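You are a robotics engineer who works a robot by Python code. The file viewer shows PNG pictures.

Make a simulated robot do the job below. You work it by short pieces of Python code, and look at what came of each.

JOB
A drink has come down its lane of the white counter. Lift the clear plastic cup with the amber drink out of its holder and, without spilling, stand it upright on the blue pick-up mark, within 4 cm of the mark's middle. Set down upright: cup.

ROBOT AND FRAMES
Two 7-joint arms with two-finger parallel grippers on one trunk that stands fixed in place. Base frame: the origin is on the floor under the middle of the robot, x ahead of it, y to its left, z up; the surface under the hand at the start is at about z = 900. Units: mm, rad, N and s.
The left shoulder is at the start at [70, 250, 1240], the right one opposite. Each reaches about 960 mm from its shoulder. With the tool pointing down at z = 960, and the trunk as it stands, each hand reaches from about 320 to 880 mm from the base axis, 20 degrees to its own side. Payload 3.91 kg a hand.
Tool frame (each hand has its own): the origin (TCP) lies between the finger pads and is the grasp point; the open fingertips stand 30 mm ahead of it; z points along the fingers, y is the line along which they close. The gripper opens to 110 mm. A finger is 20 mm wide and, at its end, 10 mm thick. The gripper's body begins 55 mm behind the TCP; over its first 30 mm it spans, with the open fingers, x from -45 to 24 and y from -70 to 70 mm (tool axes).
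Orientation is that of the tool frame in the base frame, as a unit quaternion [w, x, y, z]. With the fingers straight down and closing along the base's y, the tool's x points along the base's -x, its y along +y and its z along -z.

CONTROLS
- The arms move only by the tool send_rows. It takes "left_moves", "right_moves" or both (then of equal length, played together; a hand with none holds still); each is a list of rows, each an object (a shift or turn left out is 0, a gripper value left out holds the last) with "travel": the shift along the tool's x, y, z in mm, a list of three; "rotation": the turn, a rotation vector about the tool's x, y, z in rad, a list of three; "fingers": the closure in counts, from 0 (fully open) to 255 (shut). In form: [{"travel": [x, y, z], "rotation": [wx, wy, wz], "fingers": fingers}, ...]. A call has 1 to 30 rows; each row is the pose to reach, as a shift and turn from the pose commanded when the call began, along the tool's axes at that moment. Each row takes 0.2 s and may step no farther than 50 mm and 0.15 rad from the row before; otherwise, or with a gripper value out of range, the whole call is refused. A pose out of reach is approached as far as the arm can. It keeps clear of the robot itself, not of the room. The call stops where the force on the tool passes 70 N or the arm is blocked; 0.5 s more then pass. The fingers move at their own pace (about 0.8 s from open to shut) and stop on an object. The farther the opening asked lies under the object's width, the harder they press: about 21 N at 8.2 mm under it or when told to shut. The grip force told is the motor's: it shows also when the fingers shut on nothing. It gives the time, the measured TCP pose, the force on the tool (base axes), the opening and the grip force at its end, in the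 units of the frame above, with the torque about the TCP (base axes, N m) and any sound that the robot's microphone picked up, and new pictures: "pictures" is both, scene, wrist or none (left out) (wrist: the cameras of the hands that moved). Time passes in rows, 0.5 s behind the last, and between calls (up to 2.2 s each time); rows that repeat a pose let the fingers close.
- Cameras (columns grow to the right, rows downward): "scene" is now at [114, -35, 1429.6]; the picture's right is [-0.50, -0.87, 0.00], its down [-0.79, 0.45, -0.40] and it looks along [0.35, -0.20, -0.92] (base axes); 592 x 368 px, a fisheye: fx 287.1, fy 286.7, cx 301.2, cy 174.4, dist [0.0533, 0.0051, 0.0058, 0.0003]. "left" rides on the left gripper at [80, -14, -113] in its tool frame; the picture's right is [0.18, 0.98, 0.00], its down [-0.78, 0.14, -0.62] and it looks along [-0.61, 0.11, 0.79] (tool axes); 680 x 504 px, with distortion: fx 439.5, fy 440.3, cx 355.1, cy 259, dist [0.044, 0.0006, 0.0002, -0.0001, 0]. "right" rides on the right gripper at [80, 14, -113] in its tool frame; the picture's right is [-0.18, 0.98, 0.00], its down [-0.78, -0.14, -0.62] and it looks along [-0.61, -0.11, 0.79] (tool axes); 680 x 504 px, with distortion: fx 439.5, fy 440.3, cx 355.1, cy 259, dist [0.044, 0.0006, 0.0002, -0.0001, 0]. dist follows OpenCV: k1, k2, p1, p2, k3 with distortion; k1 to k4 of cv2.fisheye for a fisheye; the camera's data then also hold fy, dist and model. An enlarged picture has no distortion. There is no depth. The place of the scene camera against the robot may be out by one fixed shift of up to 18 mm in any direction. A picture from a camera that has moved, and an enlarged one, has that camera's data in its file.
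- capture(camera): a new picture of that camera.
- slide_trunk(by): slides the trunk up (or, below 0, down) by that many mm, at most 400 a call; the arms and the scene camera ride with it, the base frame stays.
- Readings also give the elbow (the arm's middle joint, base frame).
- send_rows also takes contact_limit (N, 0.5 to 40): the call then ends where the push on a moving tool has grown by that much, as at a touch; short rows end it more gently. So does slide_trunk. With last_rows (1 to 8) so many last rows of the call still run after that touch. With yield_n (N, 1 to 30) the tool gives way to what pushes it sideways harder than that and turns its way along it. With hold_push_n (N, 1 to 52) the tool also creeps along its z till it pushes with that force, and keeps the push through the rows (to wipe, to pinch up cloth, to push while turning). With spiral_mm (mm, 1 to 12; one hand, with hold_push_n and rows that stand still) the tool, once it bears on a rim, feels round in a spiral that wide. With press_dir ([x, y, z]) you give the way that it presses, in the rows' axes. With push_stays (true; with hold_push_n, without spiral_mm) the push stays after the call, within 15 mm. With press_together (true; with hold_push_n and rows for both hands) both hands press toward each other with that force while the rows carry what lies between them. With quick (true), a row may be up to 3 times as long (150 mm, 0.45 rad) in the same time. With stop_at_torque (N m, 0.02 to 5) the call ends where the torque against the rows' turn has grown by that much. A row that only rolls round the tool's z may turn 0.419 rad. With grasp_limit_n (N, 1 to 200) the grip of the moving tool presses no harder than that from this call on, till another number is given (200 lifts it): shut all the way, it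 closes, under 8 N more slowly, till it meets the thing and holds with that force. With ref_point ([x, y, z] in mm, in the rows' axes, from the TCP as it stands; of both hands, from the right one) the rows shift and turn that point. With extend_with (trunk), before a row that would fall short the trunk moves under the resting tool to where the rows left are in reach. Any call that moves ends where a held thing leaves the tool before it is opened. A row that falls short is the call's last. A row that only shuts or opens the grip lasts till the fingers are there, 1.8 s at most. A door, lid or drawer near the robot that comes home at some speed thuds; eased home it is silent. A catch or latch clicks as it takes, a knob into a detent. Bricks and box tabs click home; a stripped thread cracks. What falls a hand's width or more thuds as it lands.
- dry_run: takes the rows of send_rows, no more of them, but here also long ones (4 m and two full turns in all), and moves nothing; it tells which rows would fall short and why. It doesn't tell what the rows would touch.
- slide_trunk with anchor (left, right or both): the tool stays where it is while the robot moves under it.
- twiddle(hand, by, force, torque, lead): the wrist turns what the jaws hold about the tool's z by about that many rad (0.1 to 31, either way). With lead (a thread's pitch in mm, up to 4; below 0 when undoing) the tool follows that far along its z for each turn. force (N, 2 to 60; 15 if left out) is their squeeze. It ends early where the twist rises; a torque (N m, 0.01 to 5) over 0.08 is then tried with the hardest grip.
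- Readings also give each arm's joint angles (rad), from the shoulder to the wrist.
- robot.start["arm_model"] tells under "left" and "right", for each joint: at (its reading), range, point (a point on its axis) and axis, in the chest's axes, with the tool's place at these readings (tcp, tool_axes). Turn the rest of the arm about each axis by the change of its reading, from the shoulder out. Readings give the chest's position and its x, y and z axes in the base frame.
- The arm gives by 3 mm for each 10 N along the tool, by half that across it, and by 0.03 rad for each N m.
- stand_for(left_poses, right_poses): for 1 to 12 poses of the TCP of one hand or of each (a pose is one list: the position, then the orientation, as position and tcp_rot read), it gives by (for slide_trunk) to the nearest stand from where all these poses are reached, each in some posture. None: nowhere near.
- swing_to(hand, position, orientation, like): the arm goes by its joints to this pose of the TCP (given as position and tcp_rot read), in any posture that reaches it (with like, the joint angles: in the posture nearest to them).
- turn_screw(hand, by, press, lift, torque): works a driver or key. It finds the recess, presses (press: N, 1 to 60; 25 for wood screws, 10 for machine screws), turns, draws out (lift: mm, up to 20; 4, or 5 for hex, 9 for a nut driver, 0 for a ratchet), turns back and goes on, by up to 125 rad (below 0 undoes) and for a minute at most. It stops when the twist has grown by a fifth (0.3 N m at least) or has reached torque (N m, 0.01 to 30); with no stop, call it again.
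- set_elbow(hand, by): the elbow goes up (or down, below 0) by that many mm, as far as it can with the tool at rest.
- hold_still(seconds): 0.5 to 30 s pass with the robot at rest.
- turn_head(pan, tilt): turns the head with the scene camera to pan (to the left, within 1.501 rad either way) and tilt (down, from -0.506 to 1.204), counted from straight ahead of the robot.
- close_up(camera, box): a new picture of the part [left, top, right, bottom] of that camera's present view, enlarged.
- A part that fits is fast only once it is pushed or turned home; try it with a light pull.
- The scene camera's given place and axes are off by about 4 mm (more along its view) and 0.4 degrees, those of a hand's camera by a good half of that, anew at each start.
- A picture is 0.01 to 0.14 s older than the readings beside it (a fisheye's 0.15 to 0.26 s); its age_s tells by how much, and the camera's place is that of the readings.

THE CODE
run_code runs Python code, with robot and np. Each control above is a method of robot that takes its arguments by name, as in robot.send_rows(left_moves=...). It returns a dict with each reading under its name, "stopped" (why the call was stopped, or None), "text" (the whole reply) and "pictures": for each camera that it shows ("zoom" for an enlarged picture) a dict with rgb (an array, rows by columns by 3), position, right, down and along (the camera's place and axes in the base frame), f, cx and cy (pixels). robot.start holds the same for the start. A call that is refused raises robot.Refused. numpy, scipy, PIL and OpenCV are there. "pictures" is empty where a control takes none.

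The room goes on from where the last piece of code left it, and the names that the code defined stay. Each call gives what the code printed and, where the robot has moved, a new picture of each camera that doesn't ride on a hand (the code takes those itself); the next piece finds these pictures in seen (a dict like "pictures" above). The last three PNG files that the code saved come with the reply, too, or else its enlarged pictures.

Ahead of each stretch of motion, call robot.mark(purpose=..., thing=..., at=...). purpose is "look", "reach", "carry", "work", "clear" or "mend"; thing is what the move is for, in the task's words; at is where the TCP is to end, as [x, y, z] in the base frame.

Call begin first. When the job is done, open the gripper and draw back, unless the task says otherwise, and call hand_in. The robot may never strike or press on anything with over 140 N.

Request:
begin()

```text
The code runs in /workdir/runs/start0.
time: 0.0
left_position: [567.2, 108.0, 1122.4]
left_tcp_rot: [-0.001, 0.0, 1.0, 0.0]
left_ft_force: [-0.2, 0.6, 0.3]
left_moment: [0.02, -0.02, -0.02]
left_finger_gap: 109.7
left_gripper_force: 0.0
left_joint angles: [1.429, 0.518, -1.19, 1.773, 1.506, -1.897, 1.223]
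left_elbow: [425.1, 429.5, 1197.4]
right_position: [548.0, -425.4, 1154.0]
right_tcp_rot: [0.0, 0.0, 1.0, 0.0]
right_ft_force: [0.8, 0.7, 0.2]
right_moment: [0.01, -0.01, 0.01]
right_finger_gap: 110.1
right_gripper_force: 0.0
right_joint angles: [1.237, 1.103, -0.848, 1.785, -1.637, 2.011, -2.529]
right_elbow: [254.4, -599.0, 1188.7]
trunk travel left (down, up): [-675.0, 265.0]
chest position: [4.9, -0.4, 1240.4]
chest axes: [[1.0, -0.0002, -0.0039], [0.0002, 1.0, 0.001], [0.0039, -0.001, 1.0]]
head pan, tilt: [-0.52, 1.152]
at 0 s; pictures: scene
```

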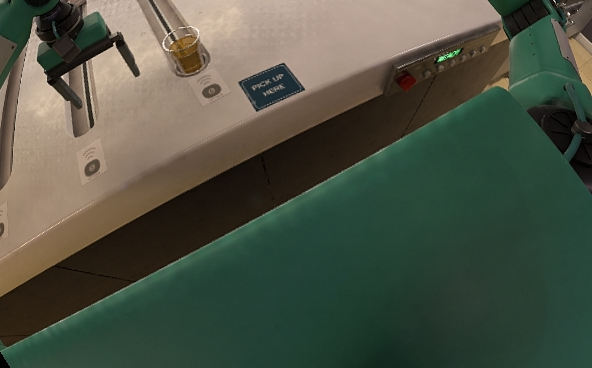

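```python
from PIL import Image
print(robot.start.keys())
for k,v in robot.start.items():
    if k not in('pictures','text'): print(k,v)
p=robot.start['pictures']['scene']
print({k:v for k,v in p.items() if k!='rgb'})
for c in ['left','right']:
    r=robot.capture(camera=c)
    q=r['pictures'][c]
    print({k:v for k,v in q.items() if k!='rgb'})
    Image.fromarray(q['rgb']).save(c+'.png')
r=robot.close_up(camera='scene',box=[130,0,330,130])
q=r['pictures']['zoom'];print({k:v for k,v in q.items() if k!='rgb'}); z0=q
Image.fromarray(q['rgb']).save('z.png')
```

```text
dict_keys(['stopped', 'text', 'time', 'left_position', 'left_tcp_rot', 'left_ft_force', 'left_moment', 'left_finger_gap', 'left_gripper_force', 'left_joint angles', 'left_elbow', 'right_position', 'right_tcp_rot', 'right_ft_force', 'right_moment', 'right_finger_gap', 'right_gripper_force', 'right_joint angles', 'right_elbow', 'trunk travel left (down, up)', 'chest position', 'chest axes', 'head pan, tilt', 'pictures', 'arm_model'])
stopped None
time 0.0
left_position [567.2, 108.0, 1122.4]
left_tcp_rot [-0.001, 0.0, 1.0, 0.0]
left_ft_force [-0.2, 0.6, 0.3]
left_moment [0.02, -0.02, -0.02]
left_finger_gap 109.7
left_gripper_force 0.0
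left_joint angles [1.429, 0.518, -1.19, 1.773, 1.506, -1.897, 1.223]
left_elbow [425.1, 429.5, 1197.4]
right_position [548.0, -425.4, 1154.0]
right_tcp_rot [0.0, 0.0, 1.0, 0.0]
right_ft_force [0.8, 0.7, 0.2]
right_moment [0.01, -0.01, 0.01]
right_finger_gap 110.1
right_gripper_force 0.0
right_joint angles [1.237, 1.103, -0.848, 1.785, -1.637, 2.011, -2.529]
right_elbow [254.4, -599.0, 1188.7]
trunk travel left (down, up) [-675.0, 265.0]
chest position [4.9, -0.4, 1240.4]
chest axes [[1.0, -0.0002, -0.0039], [0.0002, 1.0, 0.001], [0.0039, -0.001, 1.0]]
head pan, tilt [-0.52, 1.152]
arm_model {'left': {'at': [1.42995, 0.51749, -1.18979, 1.77395, 1.50657, -1.8977, 1.22295], 'range': [[-1.15192, 2.96706], [-0.40143, 2.56563], [-2.56563, 2.56563], [0.03491, 2.51327], [-2.86234, 2.86234], [-2.00713, 2.00713], [-3.00197, 3.00197]], 'point': [[65.1, 175.7, 0.4], [65.1, 251.3, 0.3], [168.4, 310.6, -14.0], [419.6, 433.0, -41.2], [476.6, 334.1, -3.9], [557.5, 110.3, 77.7], [557.9, 110.2, 22.7]], 'axis': [[0.0, -1.0, 0.001], [0.1365, 0.001, 0.9906], [-0.8609, -0.4946, 0.1191], [0.0555, -0.3241, -0.9444], [-0.3216, 0.8896, -0.3242], [-0.9397, -0.3419, -0.0059], [-0.0067, 0.0011, 1.0]], 'slides': [False, False, False, False, False, False, False], 'tcp': [558.8, 110.1, -112.3], 'tool_axes': [[-1.0, -0.001, -0.0067], [-0.001, 1.0, -0.0011], [0.0067, -0.0011, -1.0]]}, 'right': {'at': [1.23674, 1.10357, -0.8484, 1.78512, -1.63712, 2.00992, -2.52933], 'range': [[-1.15192, 2.96706], [-0.40143, 2.56563], [-2.56563, 2.56563], [0.03491, 2.51327], [-2.86234, 2.86234], [-2.00713, 2.00713], [-3.00197, 3.00197]], 'point': [[65.1, -173.1, 0.8], [65.1, -248.7, 0.9], [116.3, -355.9, -16.6], [252.5, -599.1, -49.0], [351.8, -553.5, 0.7], [537.5, -422.5, 108.8], [537.9, -422.6, 53.8]], 'axis': [[0.0, -1.0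, 0.001], [-0.3242, -0.001, -0.946], [0.4261, -0.893, -0.1451], [-0.3153, -0.2969, 0.9014], [0.7379, 0.5206, 0.4296], [-0.5745, 0.8185, -0.005], [0.0068, -0.0013, -1.0]], 'slides': [False, False, False, False, False, False, False], 'tcp': [538.8, -422.8, -81.2], 'tool_axes': [[-1.0, 0.0002, -0.0068], [0.0002, 1.0, -0.0013], [0.0068, -0.0013, -1.0]]}}
{'position': array([ 114. ,  -35. , 1429.6]), 'right': array([-0.4974, -0.8675,  0.0011]), 'down': array([-0.794 ,  0.4547, -0.4035]), 'along': array([ 0.3496, -0.2016, -0.915 ]), 'f': 287.1, 'cx': 301.2, 'cy': 174.4, 'fy': 286.7, 'dist': array([0.0533, 0.0051, 0.0058, 0.0003]), 'model': 'fisheye', 'age_s': 0.213}
{'position': array([ 488.4,   92.4, 1235.8]), 'right': array([-0.1784,  0.9839, -0.    ]), 'down': array([0.7764, 0.1408, 0.6144]), 'along': array([ 0.6045,  0.1095, -0.7891]), 'f': 439.5, 'cx': 355.1, 'cy': 259.0, 'fy': 440.3, 'dist': array([ 0.044 ,  0.0006,  0.0002, -0.0001,  0.    ]), 'model': 'radial', 'age_s': 0.028}
{'position': array([ 468.5, -410.5, 1265.1]), 'right': array([0.1793, 0.9838, 0.0012]), 'down': array([ 0.7763, -0.1422,  0.6142]), 'along': array([ 0.6044, -0.1092, -0.7892]), 'f': 439.5, 'cx': 355.1, 'cy': 259.0, 'fy': 440.3, 'dist': array([ 0.044 ,  0.0006,  0.0002, -0.0001,  0.    ]), 'model': 'radial', 'age_s': 0.027}
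{'position': array([ 114. ,  -35. , 1429.6]), 'right': array([-0.4974, -0.8675,  0.0011]), 'down': array([-0.794 ,  0.4547, -0.4035]), 'along': array([ 0.3496, -0.2016, -0.915 ]), 'f': 687.6, 'cx': 514.7, 'cy': 612.2, 'age_s': 0.213}
at 0 s; pictures: left.png, right.png, z.png
```

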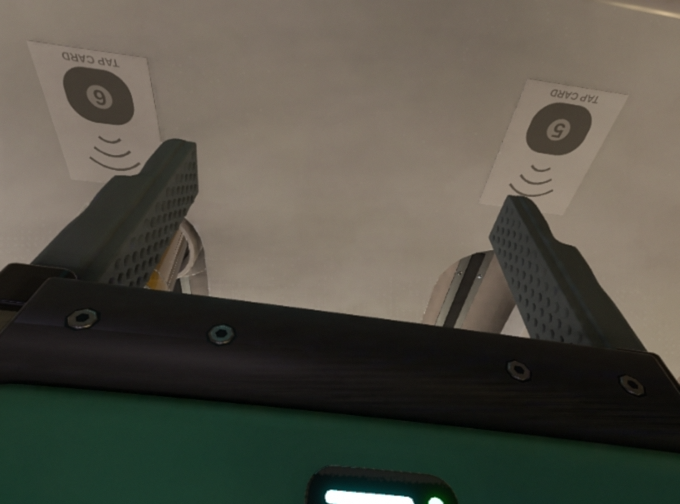

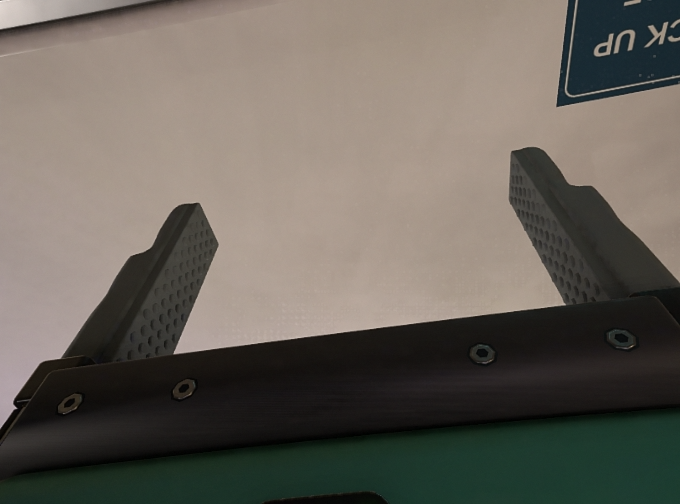

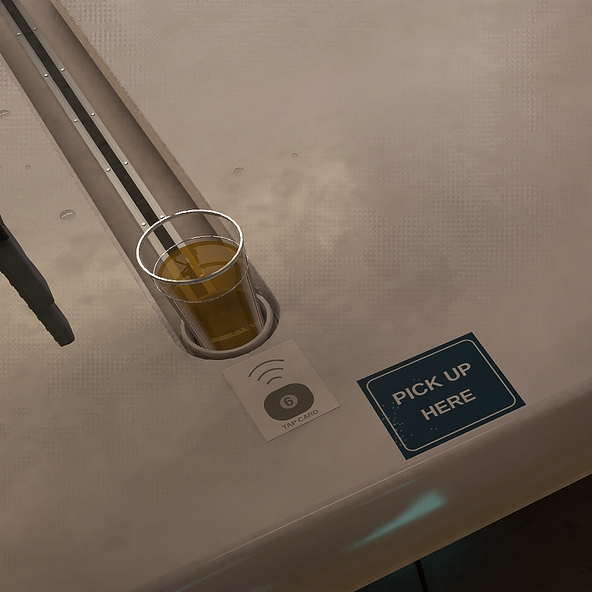

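```python
import cv2
def ray(p,u,v):
    if p.get('model')=='fisheye':
        K=np.array([[p['f'],0,p['cx']],[0,p['fy'],p['cy']],[0,0,1]])
        x,y=cv2.fisheye.undistortPoints(np.array([[[u,v]]],float),K,np.array(p['dist'],float))[0,0]
    elif p.get('model')=='radial':
        K=np.array([[p['f'],0,p['cx']],[0,p['fy'],p['cy']],[0,0,1]])
        x,y=cv2.undistortPoints(np.array([[[u,v]]],float),K,np.array(p['dist'],float))[0,0]
    else:
        x=(u-p['cx'])/p['f'];y=(v-p['cy'])/p.get('fy',p['f'])
    d=p['along']+x*p['right']+y*p['down']
    return np.array(p['position'],float),d/np.linalg.norm(d)
def onz(p,u,v,z):
    o,d=ray(p,u,v);return o+d*(z-o[2])/d[2]
def proj(p,P):
    P=np.atleast_2d(P)-p['position']
    c=np.stack([P@p['right'],P@p['down'],P@p['along']],1)
    K=np.array([[p['f'],0,p['cx']],[0,p.get('fy',p['f']),p['cy']],[0,0,1]])
    if p.get('model')=='fisheye':
        return cv2.fisheye.projectPoints(c[None],np.zeros(3),np.zeros(3),K,np.array(p['dist'],float))[0][0]
    D=np.array(p['dist'],float) if p.get('model')=='radial' else np.zeros(5)
    return cv2.projectPoints(c,np.zeros(3),np.zeros(3),K,D)[0][:,0]
def tri(rs):
    A=np.zeros((3,3));b=np.zeros(3)
    for o,d in rs:
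        M=np.eye(3)-np.outer(d,d);A+=M;b+=M@o
    X=np.linalg.solve(A,b)
    return X,[np.linalg.norm(np.cross(X-o,d)) for o,d in rs]
L0=robot.capture(camera='left')['pictures']['left'];R0=robot.capture(camera='right')['pictures']['right']
z1=robot.close_up(camera='scene',box=[150,15,220,85])['pictures']['zoom']
Image.fromarray(z1['rgb']).save('z1.png')
z2=robot.close_up(camera='left',box=[110,180,250,320])['pictures']['zoom']
Image.fromarray(z2['rgb']).save('z2.png')
z3=robot.close_up(camera='scene',box=[180,50,320,130])['pictures']['zoom']
Image.fromarray(z3['rgb']).save('z3.png')
for z in (z1,z2,z3):print(z['rgb'].shape,z['f'],z['cx'],z['cy'])
for uv in [(357,380),(471,333),(526,404),(406,459),(222,371),(292,339),(340,405),(267,442)]:
    print(uv,onz(z0,*uv,900))
for uv in [(27,41),(147,57),(526,79),(628,94)]: print('L',onz(L0,*uv,900))
print('R',onz(R0,557,106,900))
```

```text
(592, 592, 3) 1752.8 1109.0 1166.6
(507, 680, 3) 1599.3 970.4 285.8
(592, 592, 3) 1096.9 515.8 646.7
(357, 380) [ 611.52249187 -141.18675632  900.        ]
(471, 333) [ 610.03383293 -268.41658478  900.        ]
(526, 404) [ 502.67550611 -271.16486733  900.        ]
(406, 459) [ 502.33388831 -141.37868765  900.        ]
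(222, 371) [688.71758011 -29.40351552 900.        ]
(292, 339) [ 693.49733473 -106.05223034  900.        ]
(340, 405) [ 591.25201424 -113.87774084  900.        ]
(267, 442) [585.02435598 -36.06755691 900.        ]
L [ 600.35393125 -114.83471421  900.        ]
L [594.7648241  -37.18071483 900.        ]
L [560.55204638 231.72120115 900.        ]
L [558.36259656 309.43939121 900.        ]
R [ 621.80898322 -269.7255026   900.        ]
at 0 s; pictures: z1.png, z2.png, z3.png
```

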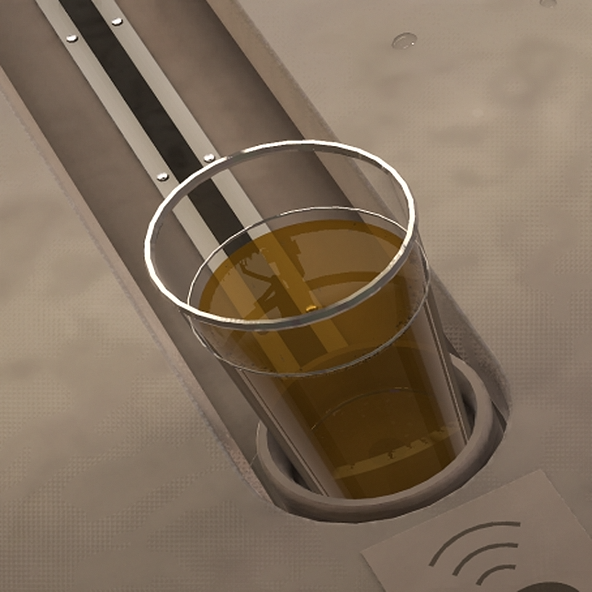

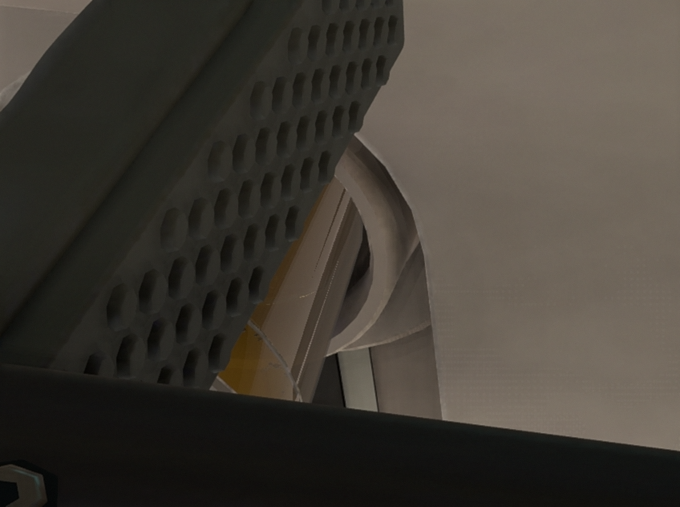

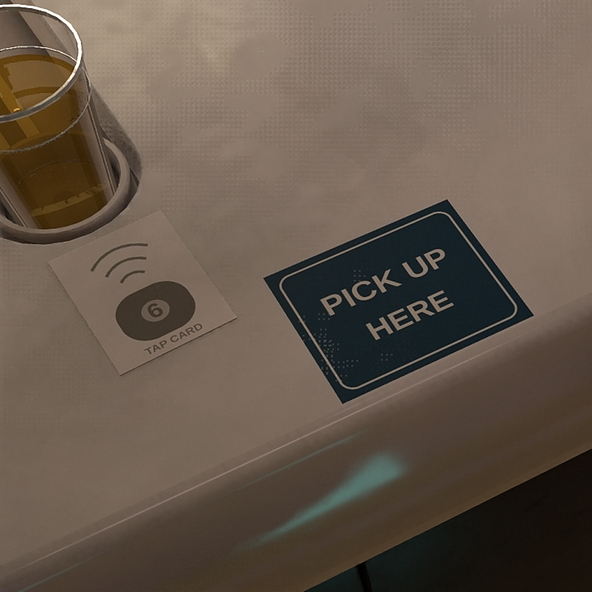

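```python
robot.mark(purpose="look",thing="cup",at=[548.0,-425.4,1154.0])
r=robot.turn_head(pan=-0.12,tilt=0.62)
print(r['text'])
S1=r['pictures']['scene']
print({k:v for k,v in S1.items() if k!='rgb'})
c=proj(S1,[750,-70,950])[0];print(c)
z4=robot.close_up(camera='scene',box=[int(c[0])-45,int(c[1])-45,int(c[0])+45,int(c[1])+45])['pictures']['zoom']
Image.fromarray(z4['rgb']).save('z4.png')
Image.fromarray(S1['rgb']).resize((1184,736),Image.LANCZOS).save('s1.png')
```

```text
time: 1.4
left_position: [566.8, 107.8, 1122.6]
left_tcp_rot: [-0.001, 0.0, 1.0, 0.0]
left_ft_force: [-0.7, -0.2, 0.0]
left_moment: [-0.02, 0.02, 0.02]
left_finger_gap: 109.7
left_gripper_force: 0.1
left_joint angles: [1.431, 0.517, -1.19, 1.775, 1.508, -1.899, 1.223]
left_elbow: [425.7, 429.9, 1197.2]
right_position: [548.2, -425.5, 1154.4]
right_tcp_rot: [0.0, 0.0, 1.0, 0.001]
right_ft_force: [-0.8, -0.7, 0.0]
right_moment: [0.01, 0.02, 0.0]
right_finger_gap: 110.1
right_gripper_force: 0.1
right_joint angles: [1.237, 1.103, -0.848, 1.784, -1.635, 2.011, -2.529]
right_elbow: [254.4, -599.0, 1188.7]
trunk travel left (down, up): [-675.0, 265.0]
chest position: [4.9, -0.4, 1240.4]
chest axes: [[1.0, 0.0, -0.0039], [0.0, 1.0, 0.001], [0.0039, -0.001, 1.0]]
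head pan, tilt: [-0.122, 0.621]
{'position': array([ 158.5,  -14.1, 1475.9]), 'right': array([-1.212e-01, -9.926e-01, -6.000e-04]), 'down': array([-0.5803,  0.0713, -0.8112]), 'along': array([ 0.8053, -0.098 , -0.5847]), 'f': 287.1, 'cx': 301.2, 'cy': 174.4, 'fy': 286.7, 'dist': array([0.0533, 0.0051, 0.0058, 0.0003]), 'model': 'fisheye', 'age_s': 0.197}
[295.43790398 203.14765403]
at 1 s; pictures: scene, z4.png, s1.png
```

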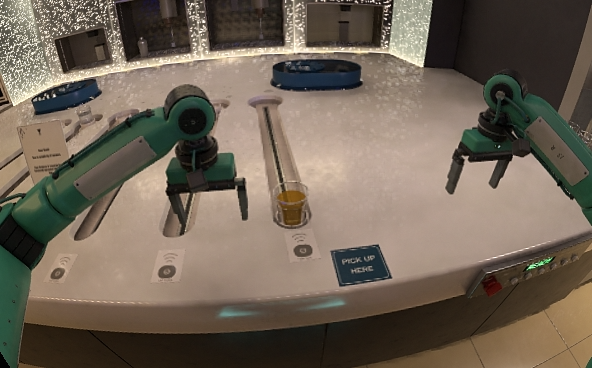

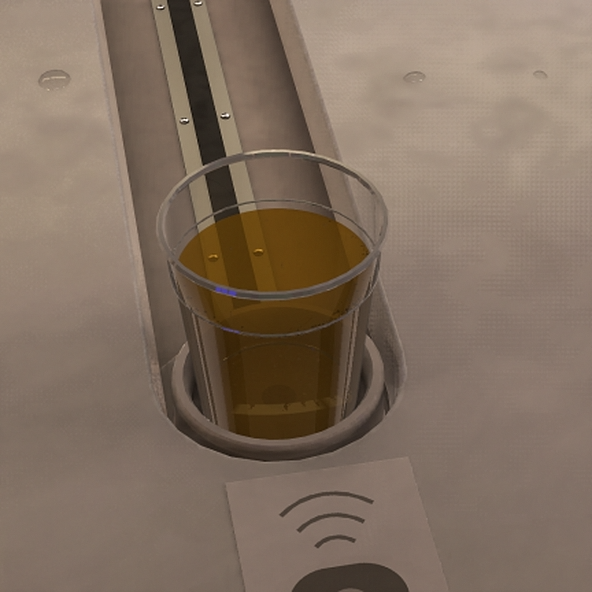

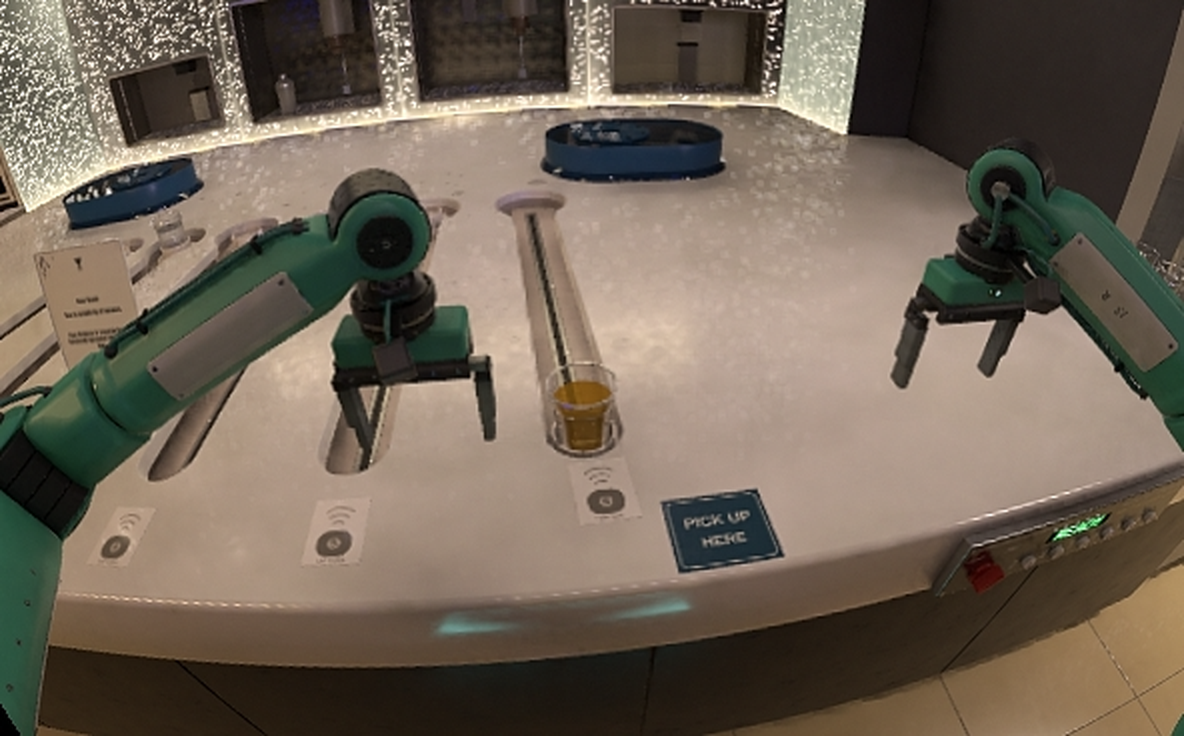

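```python
from scipy.optimize import least_squares
zs=robot.close_up(camera='scene',box=[5,115,80,190])['pictures']['zoom']
Image.fromarray(zs['rgb']).save('zs.png')
z5=robot.close_up(camera='scene',box=[262,172,322,232])['pictures']['zoom']
Image.fromarray(z5['rgb']).resize((1184,1184),Image.LANCZOS).save('z5.png')
z6=robot.close_up(camera='scene',box=[275,215,405,300])['pictures']['zoom']
Image.fromarray(z6['rgb']).save('z6.png')
def circ(C,r,n=360):
    a=np.linspace(0,2*np.pi,n,endpoint=False)
    return np.array(C)+r*np.stack([np.cos(a),np.sin(a),0*a],1)
def fitc(obs,x0,z=None):
    def res(x):
        C=[x[0],x[1],x[2] if z is None else z];out=[]
        for p,pts in obs:
            for u,v in pts:
                X=onz(p,u,v,C[2]); out.append(np.hypot(X[0]-C[0],X[1]-C[1])-x[3])
        return out
    s=least_squares(res,x0);return s.x,np.std(s.fun)
rim1=[(147,252),(165,205),(210,167),(260,147),(310,142),(360,152),(400,182),(413,215),(400,258),(360,293),(310,316),(255,326),(200,316),(160,288)]
rim4=[(159,222),(175,185),(220,160),(275,152),(330,161),(372,187),(387,222),(372,260),(330,286),(275,295),(220,288),(175,260)]
for z in (970,980,990,1000):
    print(z,fitc([(z1,rim1)],[750,-70,z,45],z),fitc([(z4,rim4)],[750,-70,z,45],z))
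ring4=[(177,385),(186,415),(220,438),(275,447),(335,436),(370,410),(378,380),(370,350),(187,355)]
ring1=[(263,440),(272,472),(305,498),(355,508),(410,498),(460,470),(485,430),(480,390),(460,365)]
for z in (890,900,905,910):
    print('ring',z,fitc([(z1,ring1)],[750,-70,z,45],z),fitc([(z4,ring4)],[750,-70,z,45],z))
print(onz(z4,226,484,900),onz(z4,409,458,900))
```

```text
970 (array([776.09009479, -57.50655661, 969.92642185,  48.76107113]), np.float64(0.38469258457813343)) (array([774.82078502, -61.19706756, 970.        ,  49.20983923]), np.float64(0.6199055096047372))
980 (array([761.68430839, -57.0168562 , 979.99970674,  47.70012532]), np.float64(0.3763224238954736)) (array([762.63807719, -60.26614475, 941.52430122,  48.23711868]), np.float64(0.6076519896924959))
990 (array([747.27851145, -56.52718706, 990.        ,  46.63917863]), np.float64(0.36795226382918983)) (array([750.45541937, -59.33518352, 952.12866832,  47.26439954]), np.float64(0.5953984710312556))
1000 (array([ 732.87272356,  -56.03744763, 1000.        ,   45.57823374]), np.float64(0.3595821026519774)) (array([ 738.27275956,  -58.40422646, 1000.        ,   46.29168088]), np.float64(0.5831449523834455))
ring 890 (array([761.72506986, -57.35120269, 890.        ,  45.39406223]), np.float64(0.3750482111829065)) (array([761.22608034, -60.55852181, 889.99889214,  45.32228051]), np.float64(0.9304492094689626))
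ring 900 (array([749.72135215, -56.93698457, 900.        ,  44.55284648]), np.float64(0.3680977265568043)) (array([750.93889963, -59.76557895, 897.71443105,  44.54873183]), np.float64(0.9145685265970804))
ring 905 (array([743.71926256, -56.72987522, 895.81235864,  44.13213211]), np.float64(0.364622487531011)) (array([745.79530128, -59.36910736, 896.02162128,  44.16195417]), np.float64(0.9066281851640797))
ring 910 (array([737.71749297, -56.52276637, 910.        ,  43.71156542]), np.float64(0.3611472395630225)) (array([740.6517141 , -58.97263601, 909.42279926,  43.77518115]), np.float64(0.8986878437248611))
[689.9906954  -32.14311244 900.        ] [ 695.1805307  -110.02531825  900.        ]
at 1 s; pictures: zs.png, z5.png, z6.png
```

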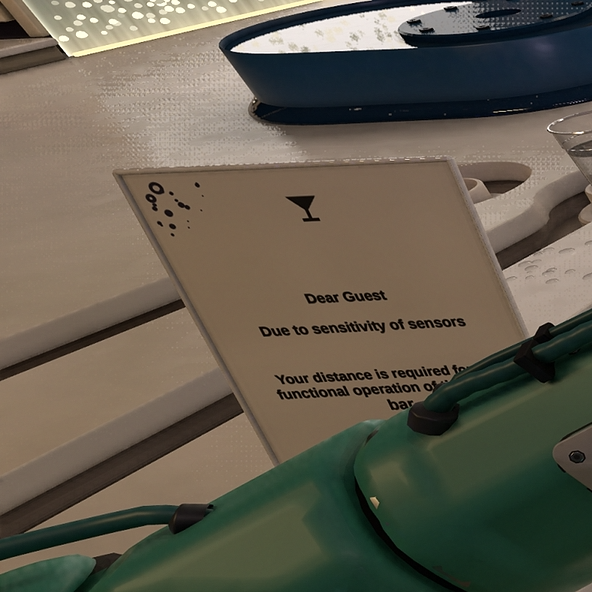

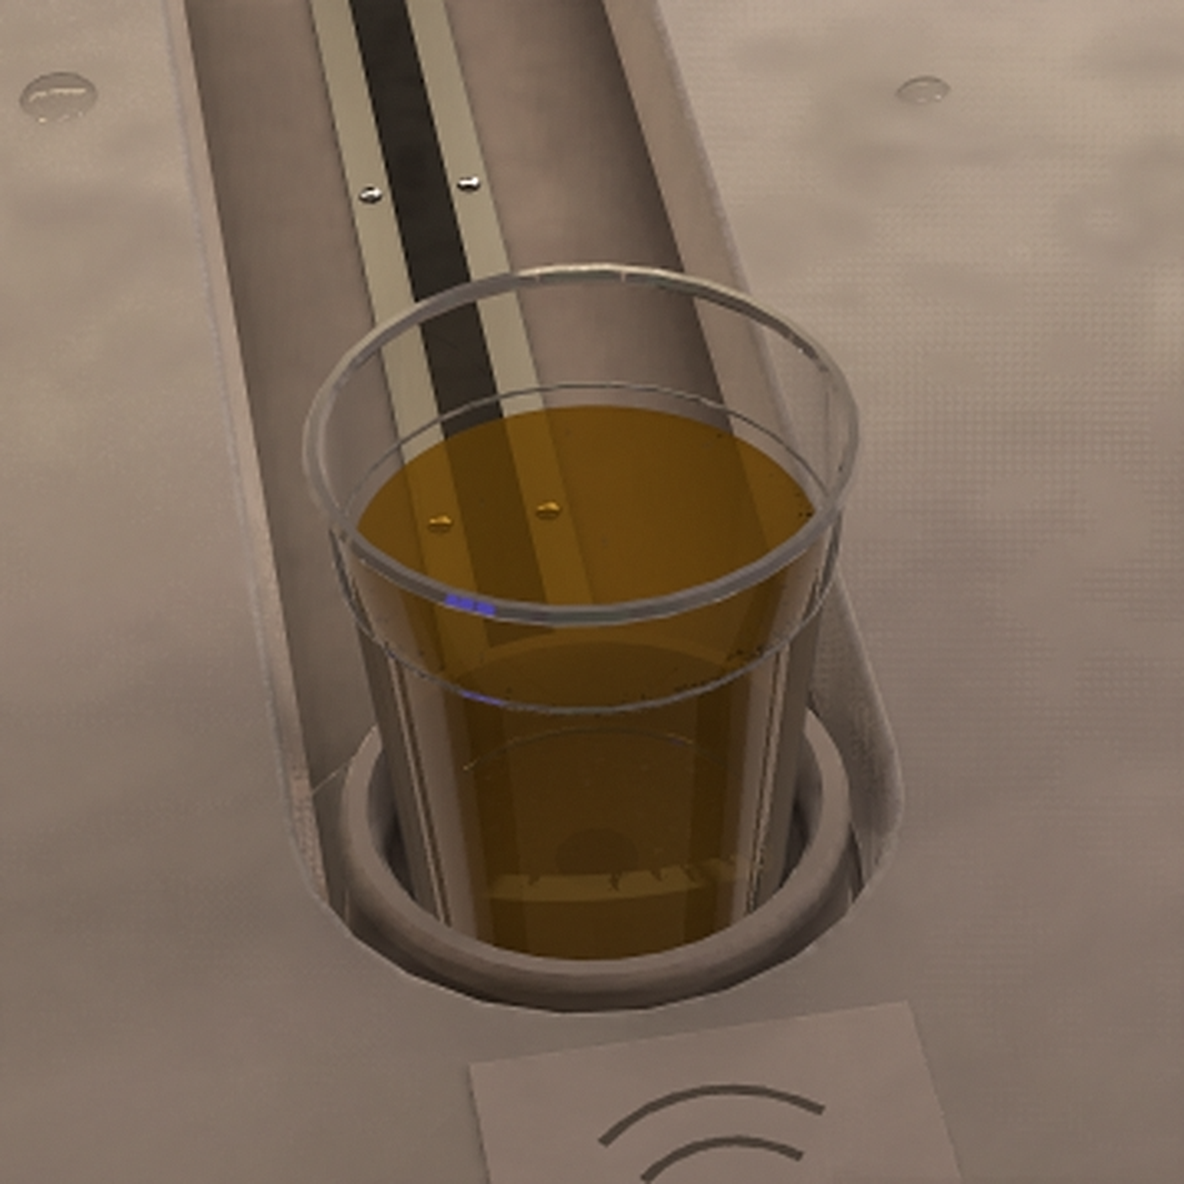

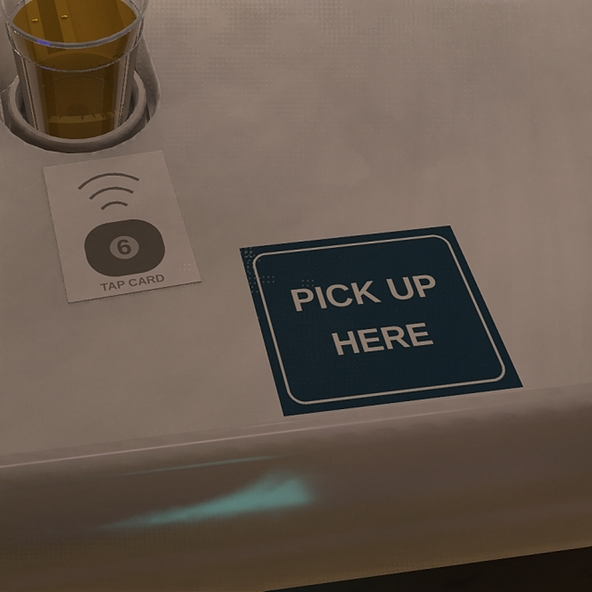

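```python
from scipy.spatial.transform import Rotation as Rot
from PIL import ImageDraw
def q2R(q): return Rot.from_quat([q[1],q[2],q[3],q[0]])
def R2q(R):
    x,y,z,w=R.as_quat();return [w,x,y,z]
def ori(pitch,yaw):
    t=np.radians(pitch)
    M=np.array([[-np.cos(t),0,-np.sin(t)],[0,1,0],[np.sin(t),0,-np.cos(t)]]).T
    return Rot.from_euler('z',yaw,degrees=True)*Rot.from_matrix(M)
zh=robot.close_up(camera='scene',box=[435,80,555,200])['pictures']['zoom']
im=Image.fromarray(zh['rgb']);d=ImageDraw.Draw(im)
P0=np.array(r['right_position']);Rr=q2R(r['right_tcp_rot'])
for pt in [(80,14,-113),(0,55,30),(0,-55,30),(100,14,-113),(100,14,-140),(120,14,-140),(24,70,-55),(24,-70,-55)]:
    u,v=proj(zh,P0+Rr.apply(pt)-np.array([10,0,0]))[0];d.ellipse([u-2,v-2,u+2,v+2],fill='red')
im.save('zh.png')
zl=robot.close_up(camera='scene',box=[150,115,260,225])['pictures']['zoom']
im=Image.fromarray(zl['rgb']);d=ImageDraw.Draw(im)
Pl=np.array(r['left_position']);Rl=q2R(r['left_tcp_rot'])
for pt in [(80,-14,-113),(0,55,30),(0,-55,30),(100,-14,-113),(100,-14,-140),(120,-14,-140),(24,70,-55),(24,-70,-55)]:
    u,v=proj(zl,Pl+Rl.apply(pt)-np.array([10,0,0]))[0];d.ellipse([u-2,v-2,u+2,v+2],fill='red')
im.save('zl.png')
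for uv in [(239,248),(452,226),(523,387),(284,416)]: print(onz(z6,*uv,900))
for uv in [(68,302),(202,281)]: print(onz(z6,*uv,900))
def mkrows(Pc,Rc,poses,f=None):
    rows=[]
    for P,R in poses:
        row={'travel':[float(a) for a in Rc.inv().apply(np.array(P)-Pc)],'rotation':[float(a) for a in (Rc.inv()*R).as_rotvec()]}
        if f is not None: row['fingers']=f
        rows.append(row)
    return rows
for yaw in (15,30,40):
    Rg=ori(60,yaw);zt=Rg.apply([0,0,1])
    G=np.array([760,-59,950])-14*zt;M=np.array([567,-206,980])-14*zt
    poses=[(G-130*zt,Rg),(G,Rg),(G+[0,0,60],Rg),(M+[0,0,30],Rg),(M,Rg),(M-90*zt,Rg)]
    print(yaw,robot.dry_run(right_moves=mkrows(P0,Rr,poses))['text'])
```

```text
[ 612.3610933  -143.49415159  900.        ]
[ 612.9171991  -275.38434668  900.        ]
[ 503.3421385  -275.23564548  900.        ]
[ 502.36836222 -144.57258038  900.        ]
[586.64278213 -38.79714217 900.        ]
[ 591.60716698 -117.31504364  900.        ]
15 right hand would fall short: row 2, 5, 6 (row 2: joint 5 at its end (1 is at the shoulder); short by 120.0 mm and 0.0 rad; the last pose is in reach with the trunk moved by 50.0 mm; with extend_with the robot looks for a place from which the rows are in reach)
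30 every row is in reach
40 every row is in reach
at 1 s; pictures: scene, zh.png, zl.png
```

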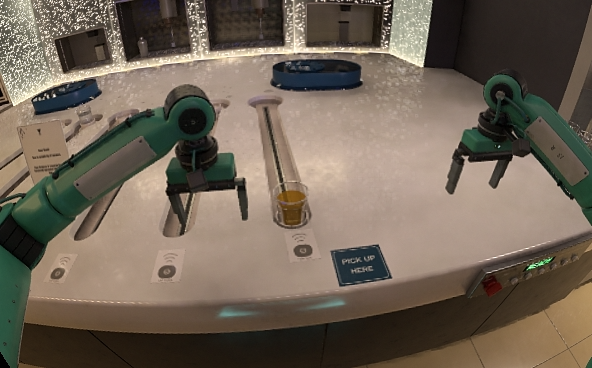

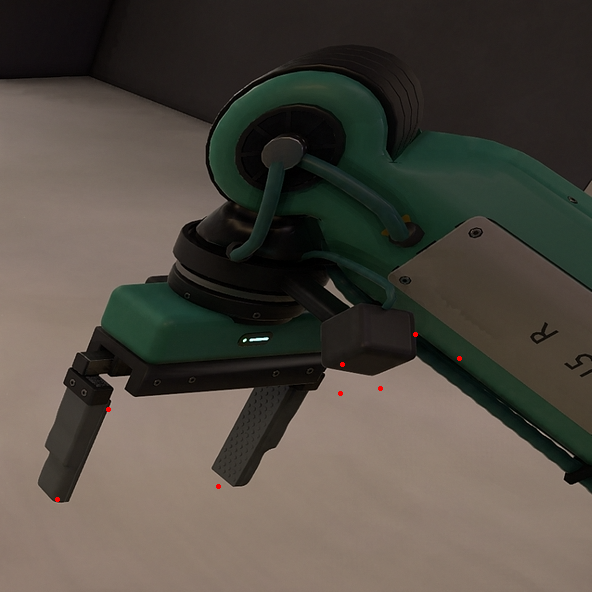

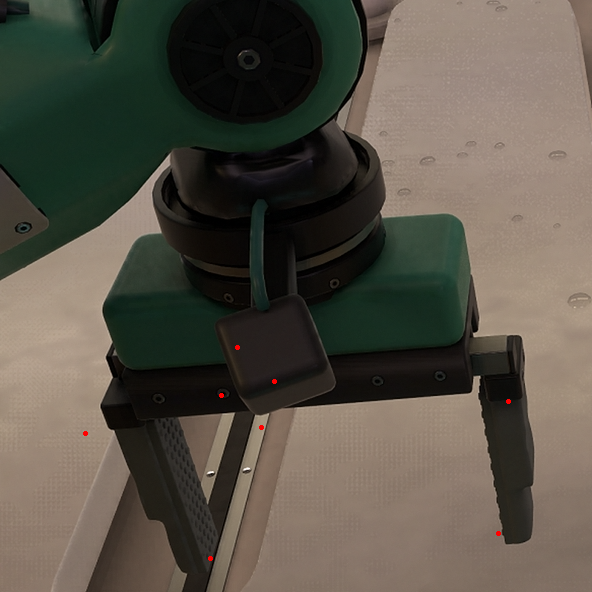

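```python
from scipy.spatial.transform import Slerp
Rg=ori(58,35);zt=Rg.apply([0,0,1]);yt=Rg.apply([0,1,0]);xt=Rg.apply([1,0,0])
CUP=np.array([760.,-59,950])
G=CUP-14*zt;PRE=G-110*zt
def ease(n):
    s=np.arange(1,n+1)/n;return s*s*(3-2*s)
def bez(pts,s):
    pts=[np.array(p,float) for p in pts]
    while len(pts)>1: pts=[(1-s)*a+s*b for a,b in zip(pts,pts[1:])]
    return pts[0]
sl=Slerp([0,1],Rot.concatenate([Rr,Rg]))
poses=[(bez([P0,PRE-110*zt,PRE],s),sl(s)) for s in ease(15)]
rows=mkrows(P0,Rr,poses,0)
print(robot.dry_run(right_moves=rows)['text'])
robot.mark(purpose="reach",thing="cup",at=[float(a) for a in G])
r=robot.send_rows(right_moves=rows,pictures='both')
print(r['text'],PRE,R2q(Rg))
Pc=PRE.copy();Rc=Rg
W1=robot.capture(camera='right')['pictures']['right']
Image.fromarray(W1['rgb']).save('w1.png')
```

```text
every row is in reach
time: 5.2
left_position: [567.7, 107.0, 1123.2]
left_tcp_rot: [-0.001, 0.0, 1.0, 0.0]
left_ft_force: [-0.1, -1.0, 0.0]
left_moment: [-0.01, 0.0, -0.01]
left_finger_gap: 109.7
left_gripper_force: 0.0
left_joint angles: [1.435, 0.515, -1.187, 1.772, 1.511, -1.902, 1.223]
left_elbow: [425.0, 433.6, 1193.7]
right_position: [672.4, -119.0, 1015.2]
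right_tcp_rot: [0.461, -0.264, 0.835, 0.145]
right_ft_force: [0.4, -0.3, 0.4]
right_moment: [0.03, 0.01, 0.0]
right_finger_gap: 110.1
right_gripper_force: 0.0
right_joint angles: [0.969, 0.752, -1.112, 1.892, -2.452, 0.805, -2.58]
right_elbow: [324.5, -509.6, 1071.6]
right joints allow a turn about the tool's z of: [4.014, -1.396]
trunk travel left (down, up): [-675.0, 265.0]
chest position: [4.8, -0.5, 1237.1]
chest axes: [[1.0, 0.0, -0.0042], [0.0, 1.0, 0.0004], [0.0042, -0.0004, 1.0]]
head pan, tilt: [-0.122, 0.62] [ 673.85963888 -119.3161302  1015.70998876] [np.float64(0.46237115271474244), np.float64(-0.26300321829754525), np.float64(0.8341396401572918), np.float64(0.1457850644635378)]
at 5 s; pictures: scene, w1.png
```

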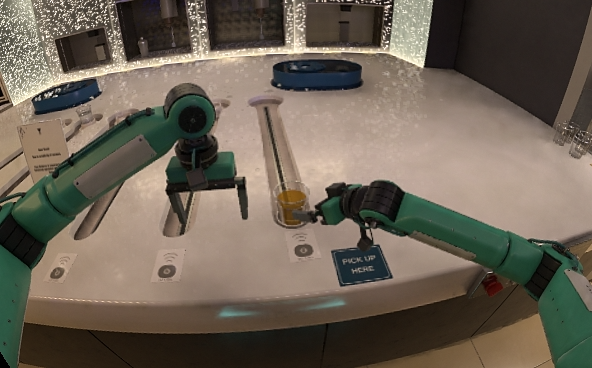

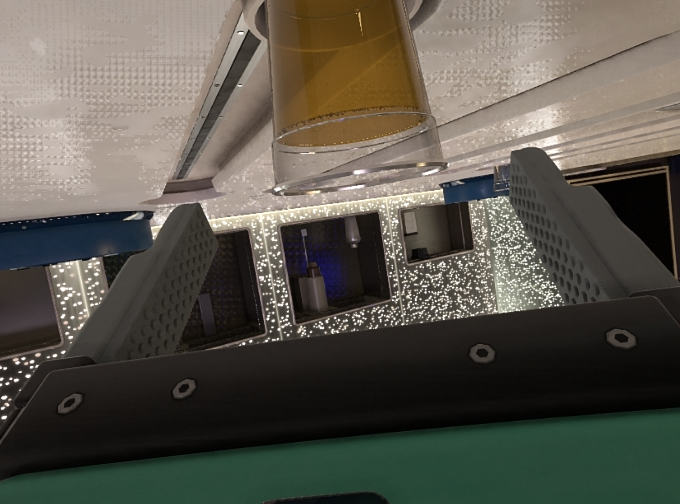

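```python
w2=robot.close_up(camera='right',box=[220,0,500,208])['pictures']['zoom']
Image.fromarray(w2['rgb']).resize((w2['rgb'].shape[1]*2,w2['rgb'].shape[0]*2),Image.LANCZOS).save('w2.png')
print({k:v for k,v in w2.items() if k!='rgb'},w2['rgb'].shape)
```

```text
{'position': array([ 552. , -185.1, 1005.3]), 'right': array([-0.4862,  0.8614,  0.1469]), 'down': array([-0.0097, -0.1735,  0.9848]), 'along': array([0.8738, 0.4774, 0.0927]), 'f': 1072.6, 'cx': 328.0, 'cy': 626.1, 'age_s': 0.039} (507, 680, 3)
at 5 s; pictures: w2.png
```

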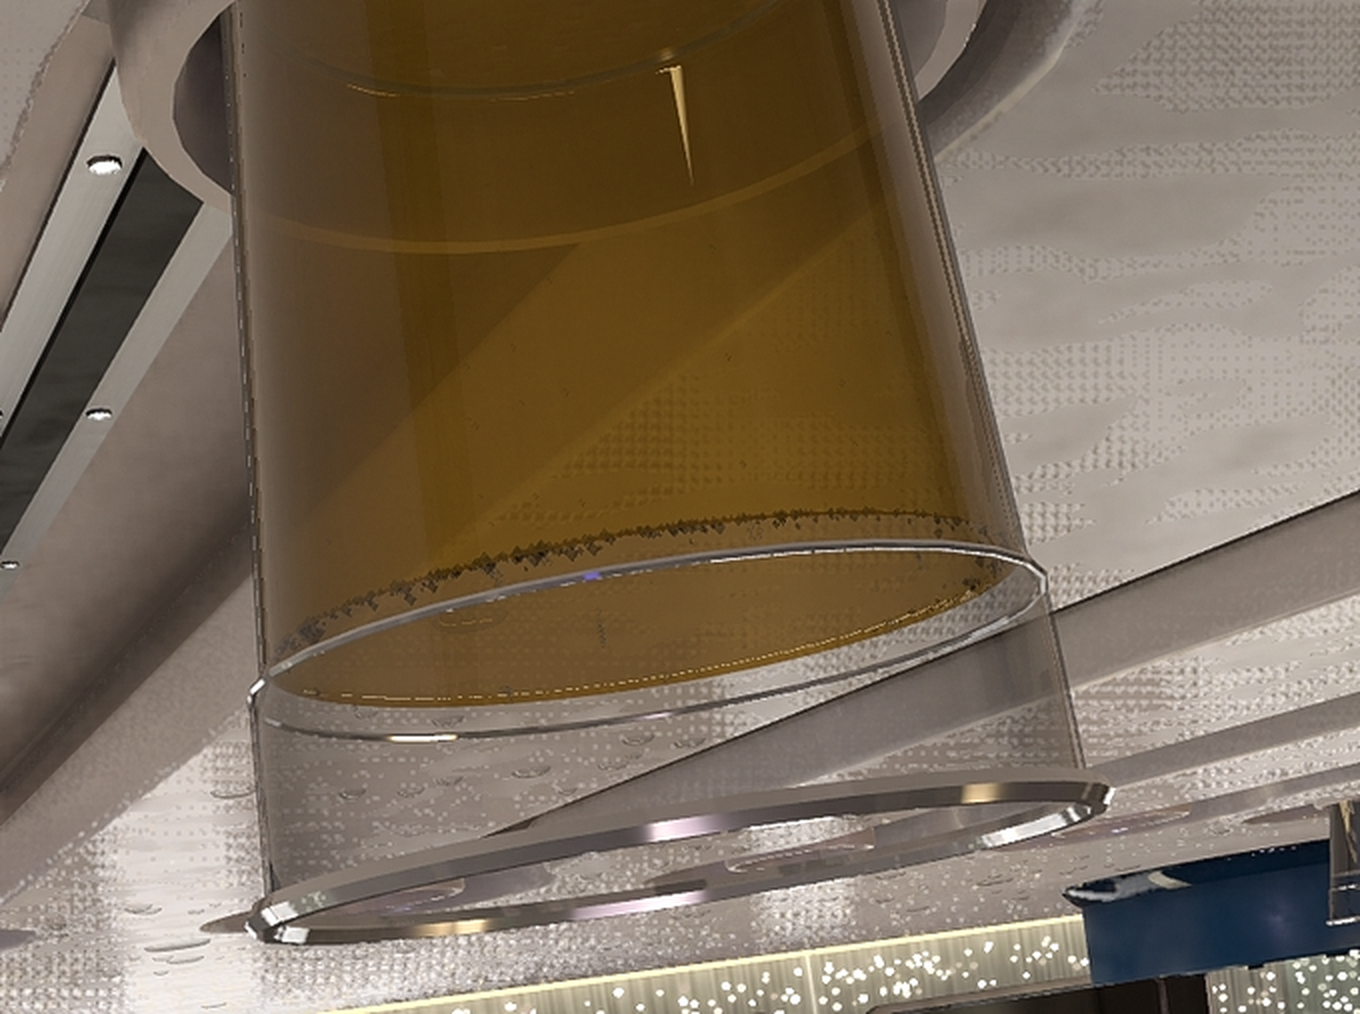

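```python
def shifted(p,s):
    q=dict(p);q['position']=p['position']+np.array(s);return q
def dcurve(p,C,rad,pts):
    uv=proj(p,circ(C,rad,1440));return [np.min(np.linalg.norm(uv-np.array(t),axis=1)) for t in pts]
h=lambda L:[((u+.5)/2-.5,(v+.5)/2-.5) for u,v in L]
rimw=h([(260,922),(400,877),(660,830),(850,803),(980,792),(1102,795),(290,935),(460,927),(600,907),(800,876),(1000,838),(1080,815)])
ribw=h([(253,700),(400,620),(590,576),(800,550),(950,547),(1043,580),(300,725),(425,738),(600,722),(800,685),(950,641)])
rim5=h([(314,455),(415,308),(580,270),(750,310),(853,430),(760,570),(580,614),(400,572)])
rib5=h([(400,665),(580,712),(750,662),(580,385),(450,412),(720,408),(338,560)])
for sh1,sh5 in [([9.5,-1,0],[8.5,2.5,0])]:
    def res(x):
        return (dcurve(w2,[x[0],x[1],x[2]],x[3],rimw)+dcurve(w2,[x[0],x[1],x[4]],x[5],ribw)
          +[.3*a for a in dcurve(shifted(z1,sh1),[x[0],x[1],x[2]],x[3],rim1)]
          +[.3*a for a in dcurve(shifted(z5,sh5),[x[0],x[1],x[2]],x[3],rim5)]
          +[.3*a for a in dcurve(shifted(z5,sh5),[x[0],x[1],x[4]],x[5],rib5)])
    s=least_squares(res,[760,-59,987,47,965,44],diff_step=1e-4);print(s.x,np.round(s.fun,1))
X=s.x
def res2(x): return dcurve(w2,[x[0],x[1],x[2]],x[3],rimw)+dcurve(w2,[x[0],x[1],x[4]],x[5],ribw)+[x[3]-47.0]
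s2=least_squares(res2,X,diff_step=1e-4);print(s2.x)
# wall radius at heights from silhouette
for uv in h([(230,20),(238,250),(250,500),(890,20),(958,270),(1015,510),(247,928),(1116,793)]):
    o,dv=ray(w2,*uv);t=np.dot(X[:2]-o[:2],dv[:2])/np.dot(dv[:2],dv[:2]);Q=o+t*dv
    print(np.round(Q,1),np.linalg.norm(Q[:2]-X[:2]))
```

```text
[765.11454009 -58.26992642 985.20575603  47.65063234 960.93924213
  44.32560014] [1.  0.1 0.8 0.2 0.6 0.1 0.7 0.8 1.  1.  0.7 1.1 1.1 0.2 0.7 1.1 0.5 0.3
 1.2 1.3 0.2 0.7 0.9 0.3 1.1 1.2 0.9 0.9 1.1 1.2 0.2 0.5 0.  0.3 1.  0.7
 0.3 0.4 0.3 0.3 1.6 1.3 0.3 0.  0.4 1.5 0.6 0.8 0.4 0.2 0.7 0.8]
[765.26886448 -58.31391977 985.23557557  47.87233262 960.92530772
  44.31903579]
[778.7 -90.9 888.6] 35.28772998718075
[779.4 -93.9 912.7] 38.355143005265475
[780.  -96.9 939.3] 41.383747486409824
[742.5 -30.4 899.9] 35.840710133083356
[739.7 -28.  927. ] 39.5370568086482
[737.6 -26.2 953.1] 42.25807419861216
[ 781.4 -104.7  985.3] 49.217786458012675
[732.2 -21.9 985. ] 49.080269249445074
at 5 s; pictures: none, as the robot has not moved
```

```python
# cup bottom estimate from the far edge of its base
for p,uv in [(shifted(z5,[8.5,2.5,0]),(580,731)),(w2,h([(560,90)])[0])]:
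    for z in (865,870,875,880): print(z,np.linalg.norm(onz(p,*uv,z)[:2]-X[:2]).round(1),end='; ')
    print()
CUP=np.array([765.5,-58.4,943.]);G=CUP-19*zt
poses=[(bez([Pc,G-45*zt,G],s),Rg) for s in ease(8)]
robot.mark(purpose="reach",thing="cup",at=[float(a) for a in G])
r=robot.send_rows(right_moves=mkrows(Pc,Rc,poses,0),pictures='wrist')
def show(r):
    print(r['stopped'],{k:v for k,v in r.items() if k.startswith('right') or k in('time','sound')})
show(r);Pc=G.copy();print(G)
W3=r['pictures']['right'];Image.fromarray(W3['rgb']).save('w3.png')
if r['stopped'] is None and np.linalg.norm(r['right_ft_force'])<3 and np.linalg.norm(np.array(r['right_position'])-G)<4:
    r=robot.send_rows(right_moves=[{'fingers':255}],grasp_limit_n=10,pictures='wrist')
    print(r['text'])
    W4=robot.capture(camera='right')['pictures']['right'];Image.fromarray(W4['rgb']).save('w4.png')
z7=robot.close_up(camera='scene',box=[255,160,365,270])['pictures']['zoom']
Image.fromarray(z7['rgb']).save('z7.png')
```

```text
865 158.8; 870 161.5; 875 164.3; 880 167.1; 
865 80.0; 870 68.3; 875 56.6; 880 45.0; 
None {'time': 7.3, 'right_position': [751.3, -66.0, 951.7], 'right_tcp_rot': [0.462, -0.263, 0.835, 0.143], 'right_ft_force': [0.4, 0.5, -0.4], 'right_moment': [-0.01, -0.02, 0.02], 'right_finger_gap': 110.1, 'right_gripper_force': 0.0, 'right_joint angles': [0.988, 0.531, -1.178, 1.539, -2.471, 0.667, -2.667], 'right_elbow': [368.9, -436.6, 1049.7], "right joints allow a turn about the tool's z of": [3.491, -1.396]}
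[752.3010737  -67.64198769 953.06846602]
time: 9.3
left_position: [567.5, 107.3, 1123.3]
left_tcp_rot: [-0.001, 0.0, 1.0, 0.0]
left_ft_force: [0.4, 0.7, -0.2]
left_mean force: [-0.15, 0.06, -0.02]
left_moment: [0.0, 0.01, 0.03]
left_finger_gap: 109.7
left_gripper_force: 0.1
left_joint angles: [1.435, 0.517, -1.187, 1.773, 1.511, -1.904, 1.225]
left_elbow: [425.0, 433.6, 1193.7]
right_position: [750.8, -66.4, 951.9]
right_tcp_rot: [0.462, -0.264, 0.834, 0.143]
right_ft_force: [-0.8, -0.5, -0.1]
right_mean force: [0.25, -0.11, 0.09]
right_moment: [0.04, -0.04, 0.01]
right_finger_gap: 83.3
right_gripper_force: 9.1
right_joint angles: [0.986, 0.532, -1.176, 1.541, -2.477, 0.667, -2.665]
right_elbow: [369.3, -436.5, 1049.9]
right joints allow a turn about the tool's z of: [3.491, -1.396]
trunk travel left (down, up): [-675.0, 265.0]
chest position: [4.9, -0.2, 1237.1]
chest axes: [[1.0, 0.0, -0.0042], [0.0, 1.0, 0.0001], [0.0042, -0.0001, 1.0]]
head pan, tilt: [-0.122, 0.62]
at 9 s; pictures: scene, w3.png, w4.png, z7.png
```

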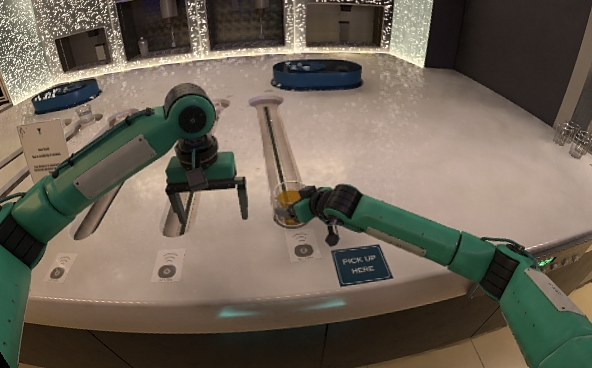

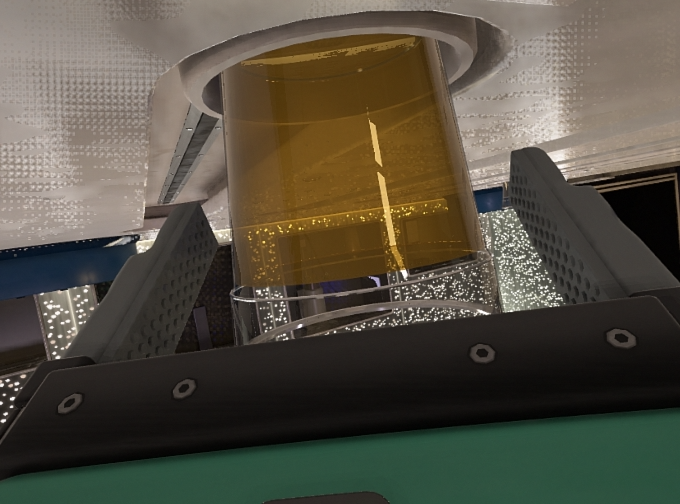

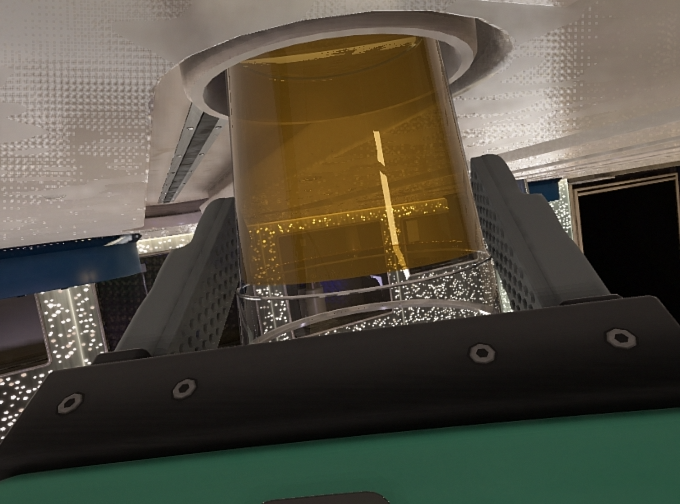

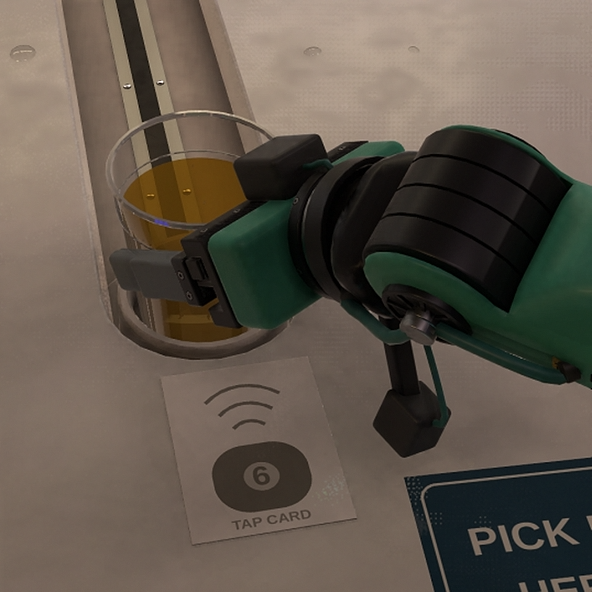

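```python
MARK=np.array([567.5,-206.5,900.])
UP=G+[0,0,60]
robot.mark(purpose="carry",thing="cup",at=[float(a) for a in np.array([MARK[0],MARK[1],958])-19*zt])
poses=[(G+(UP-G)*s,Rg) for s in ease(8)]
r=robot.send_rows(right_moves=mkrows(Pc,Rc,poses),pictures='wrist');show(r);Pc=UP.copy()
W5=robot.capture(camera='right')['pictures']['right'];Image.fromarray(W5['rgb']).save('w5.png')
w6=robot.close_up(camera='right',box=[190,0,500,230])['pictures']['zoom']
Image.fromarray(w6['rgb']).save('w6.png')
z8=robot.close_up(camera='scene',box=[255,150,365,260])['pictures']['zoom']
Image.fromarray(z8['rgb']).save('z8.png')
```

```text
stopped in row 8 (right hand): the held thing left the tool; the commanded pose is now the measured one {'time': 12.0, 'right_position': [751.8, -66.8, 1011.9], 'right_tcp_rot': [0.462, -0.262, 0.835, 0.144], 'right_ft_force': [-0.2, -0.2, 0.0], 'right_moment': [0.0, -0.01, 0.0], 'right_finger_gap': 62.1, 'right_gripper_force': 0.1, 'right_joint angles': [1.072, 0.552, -1.164, 1.602, -2.4, 0.756, -2.66], 'right_elbow': [381.7, -444.4, 1076.4], "right joints allow a turn about the tool's z of": [3.84, -1.571]}
at 14 s; pictures: scene, w5.png, w6.png, z8.png
```

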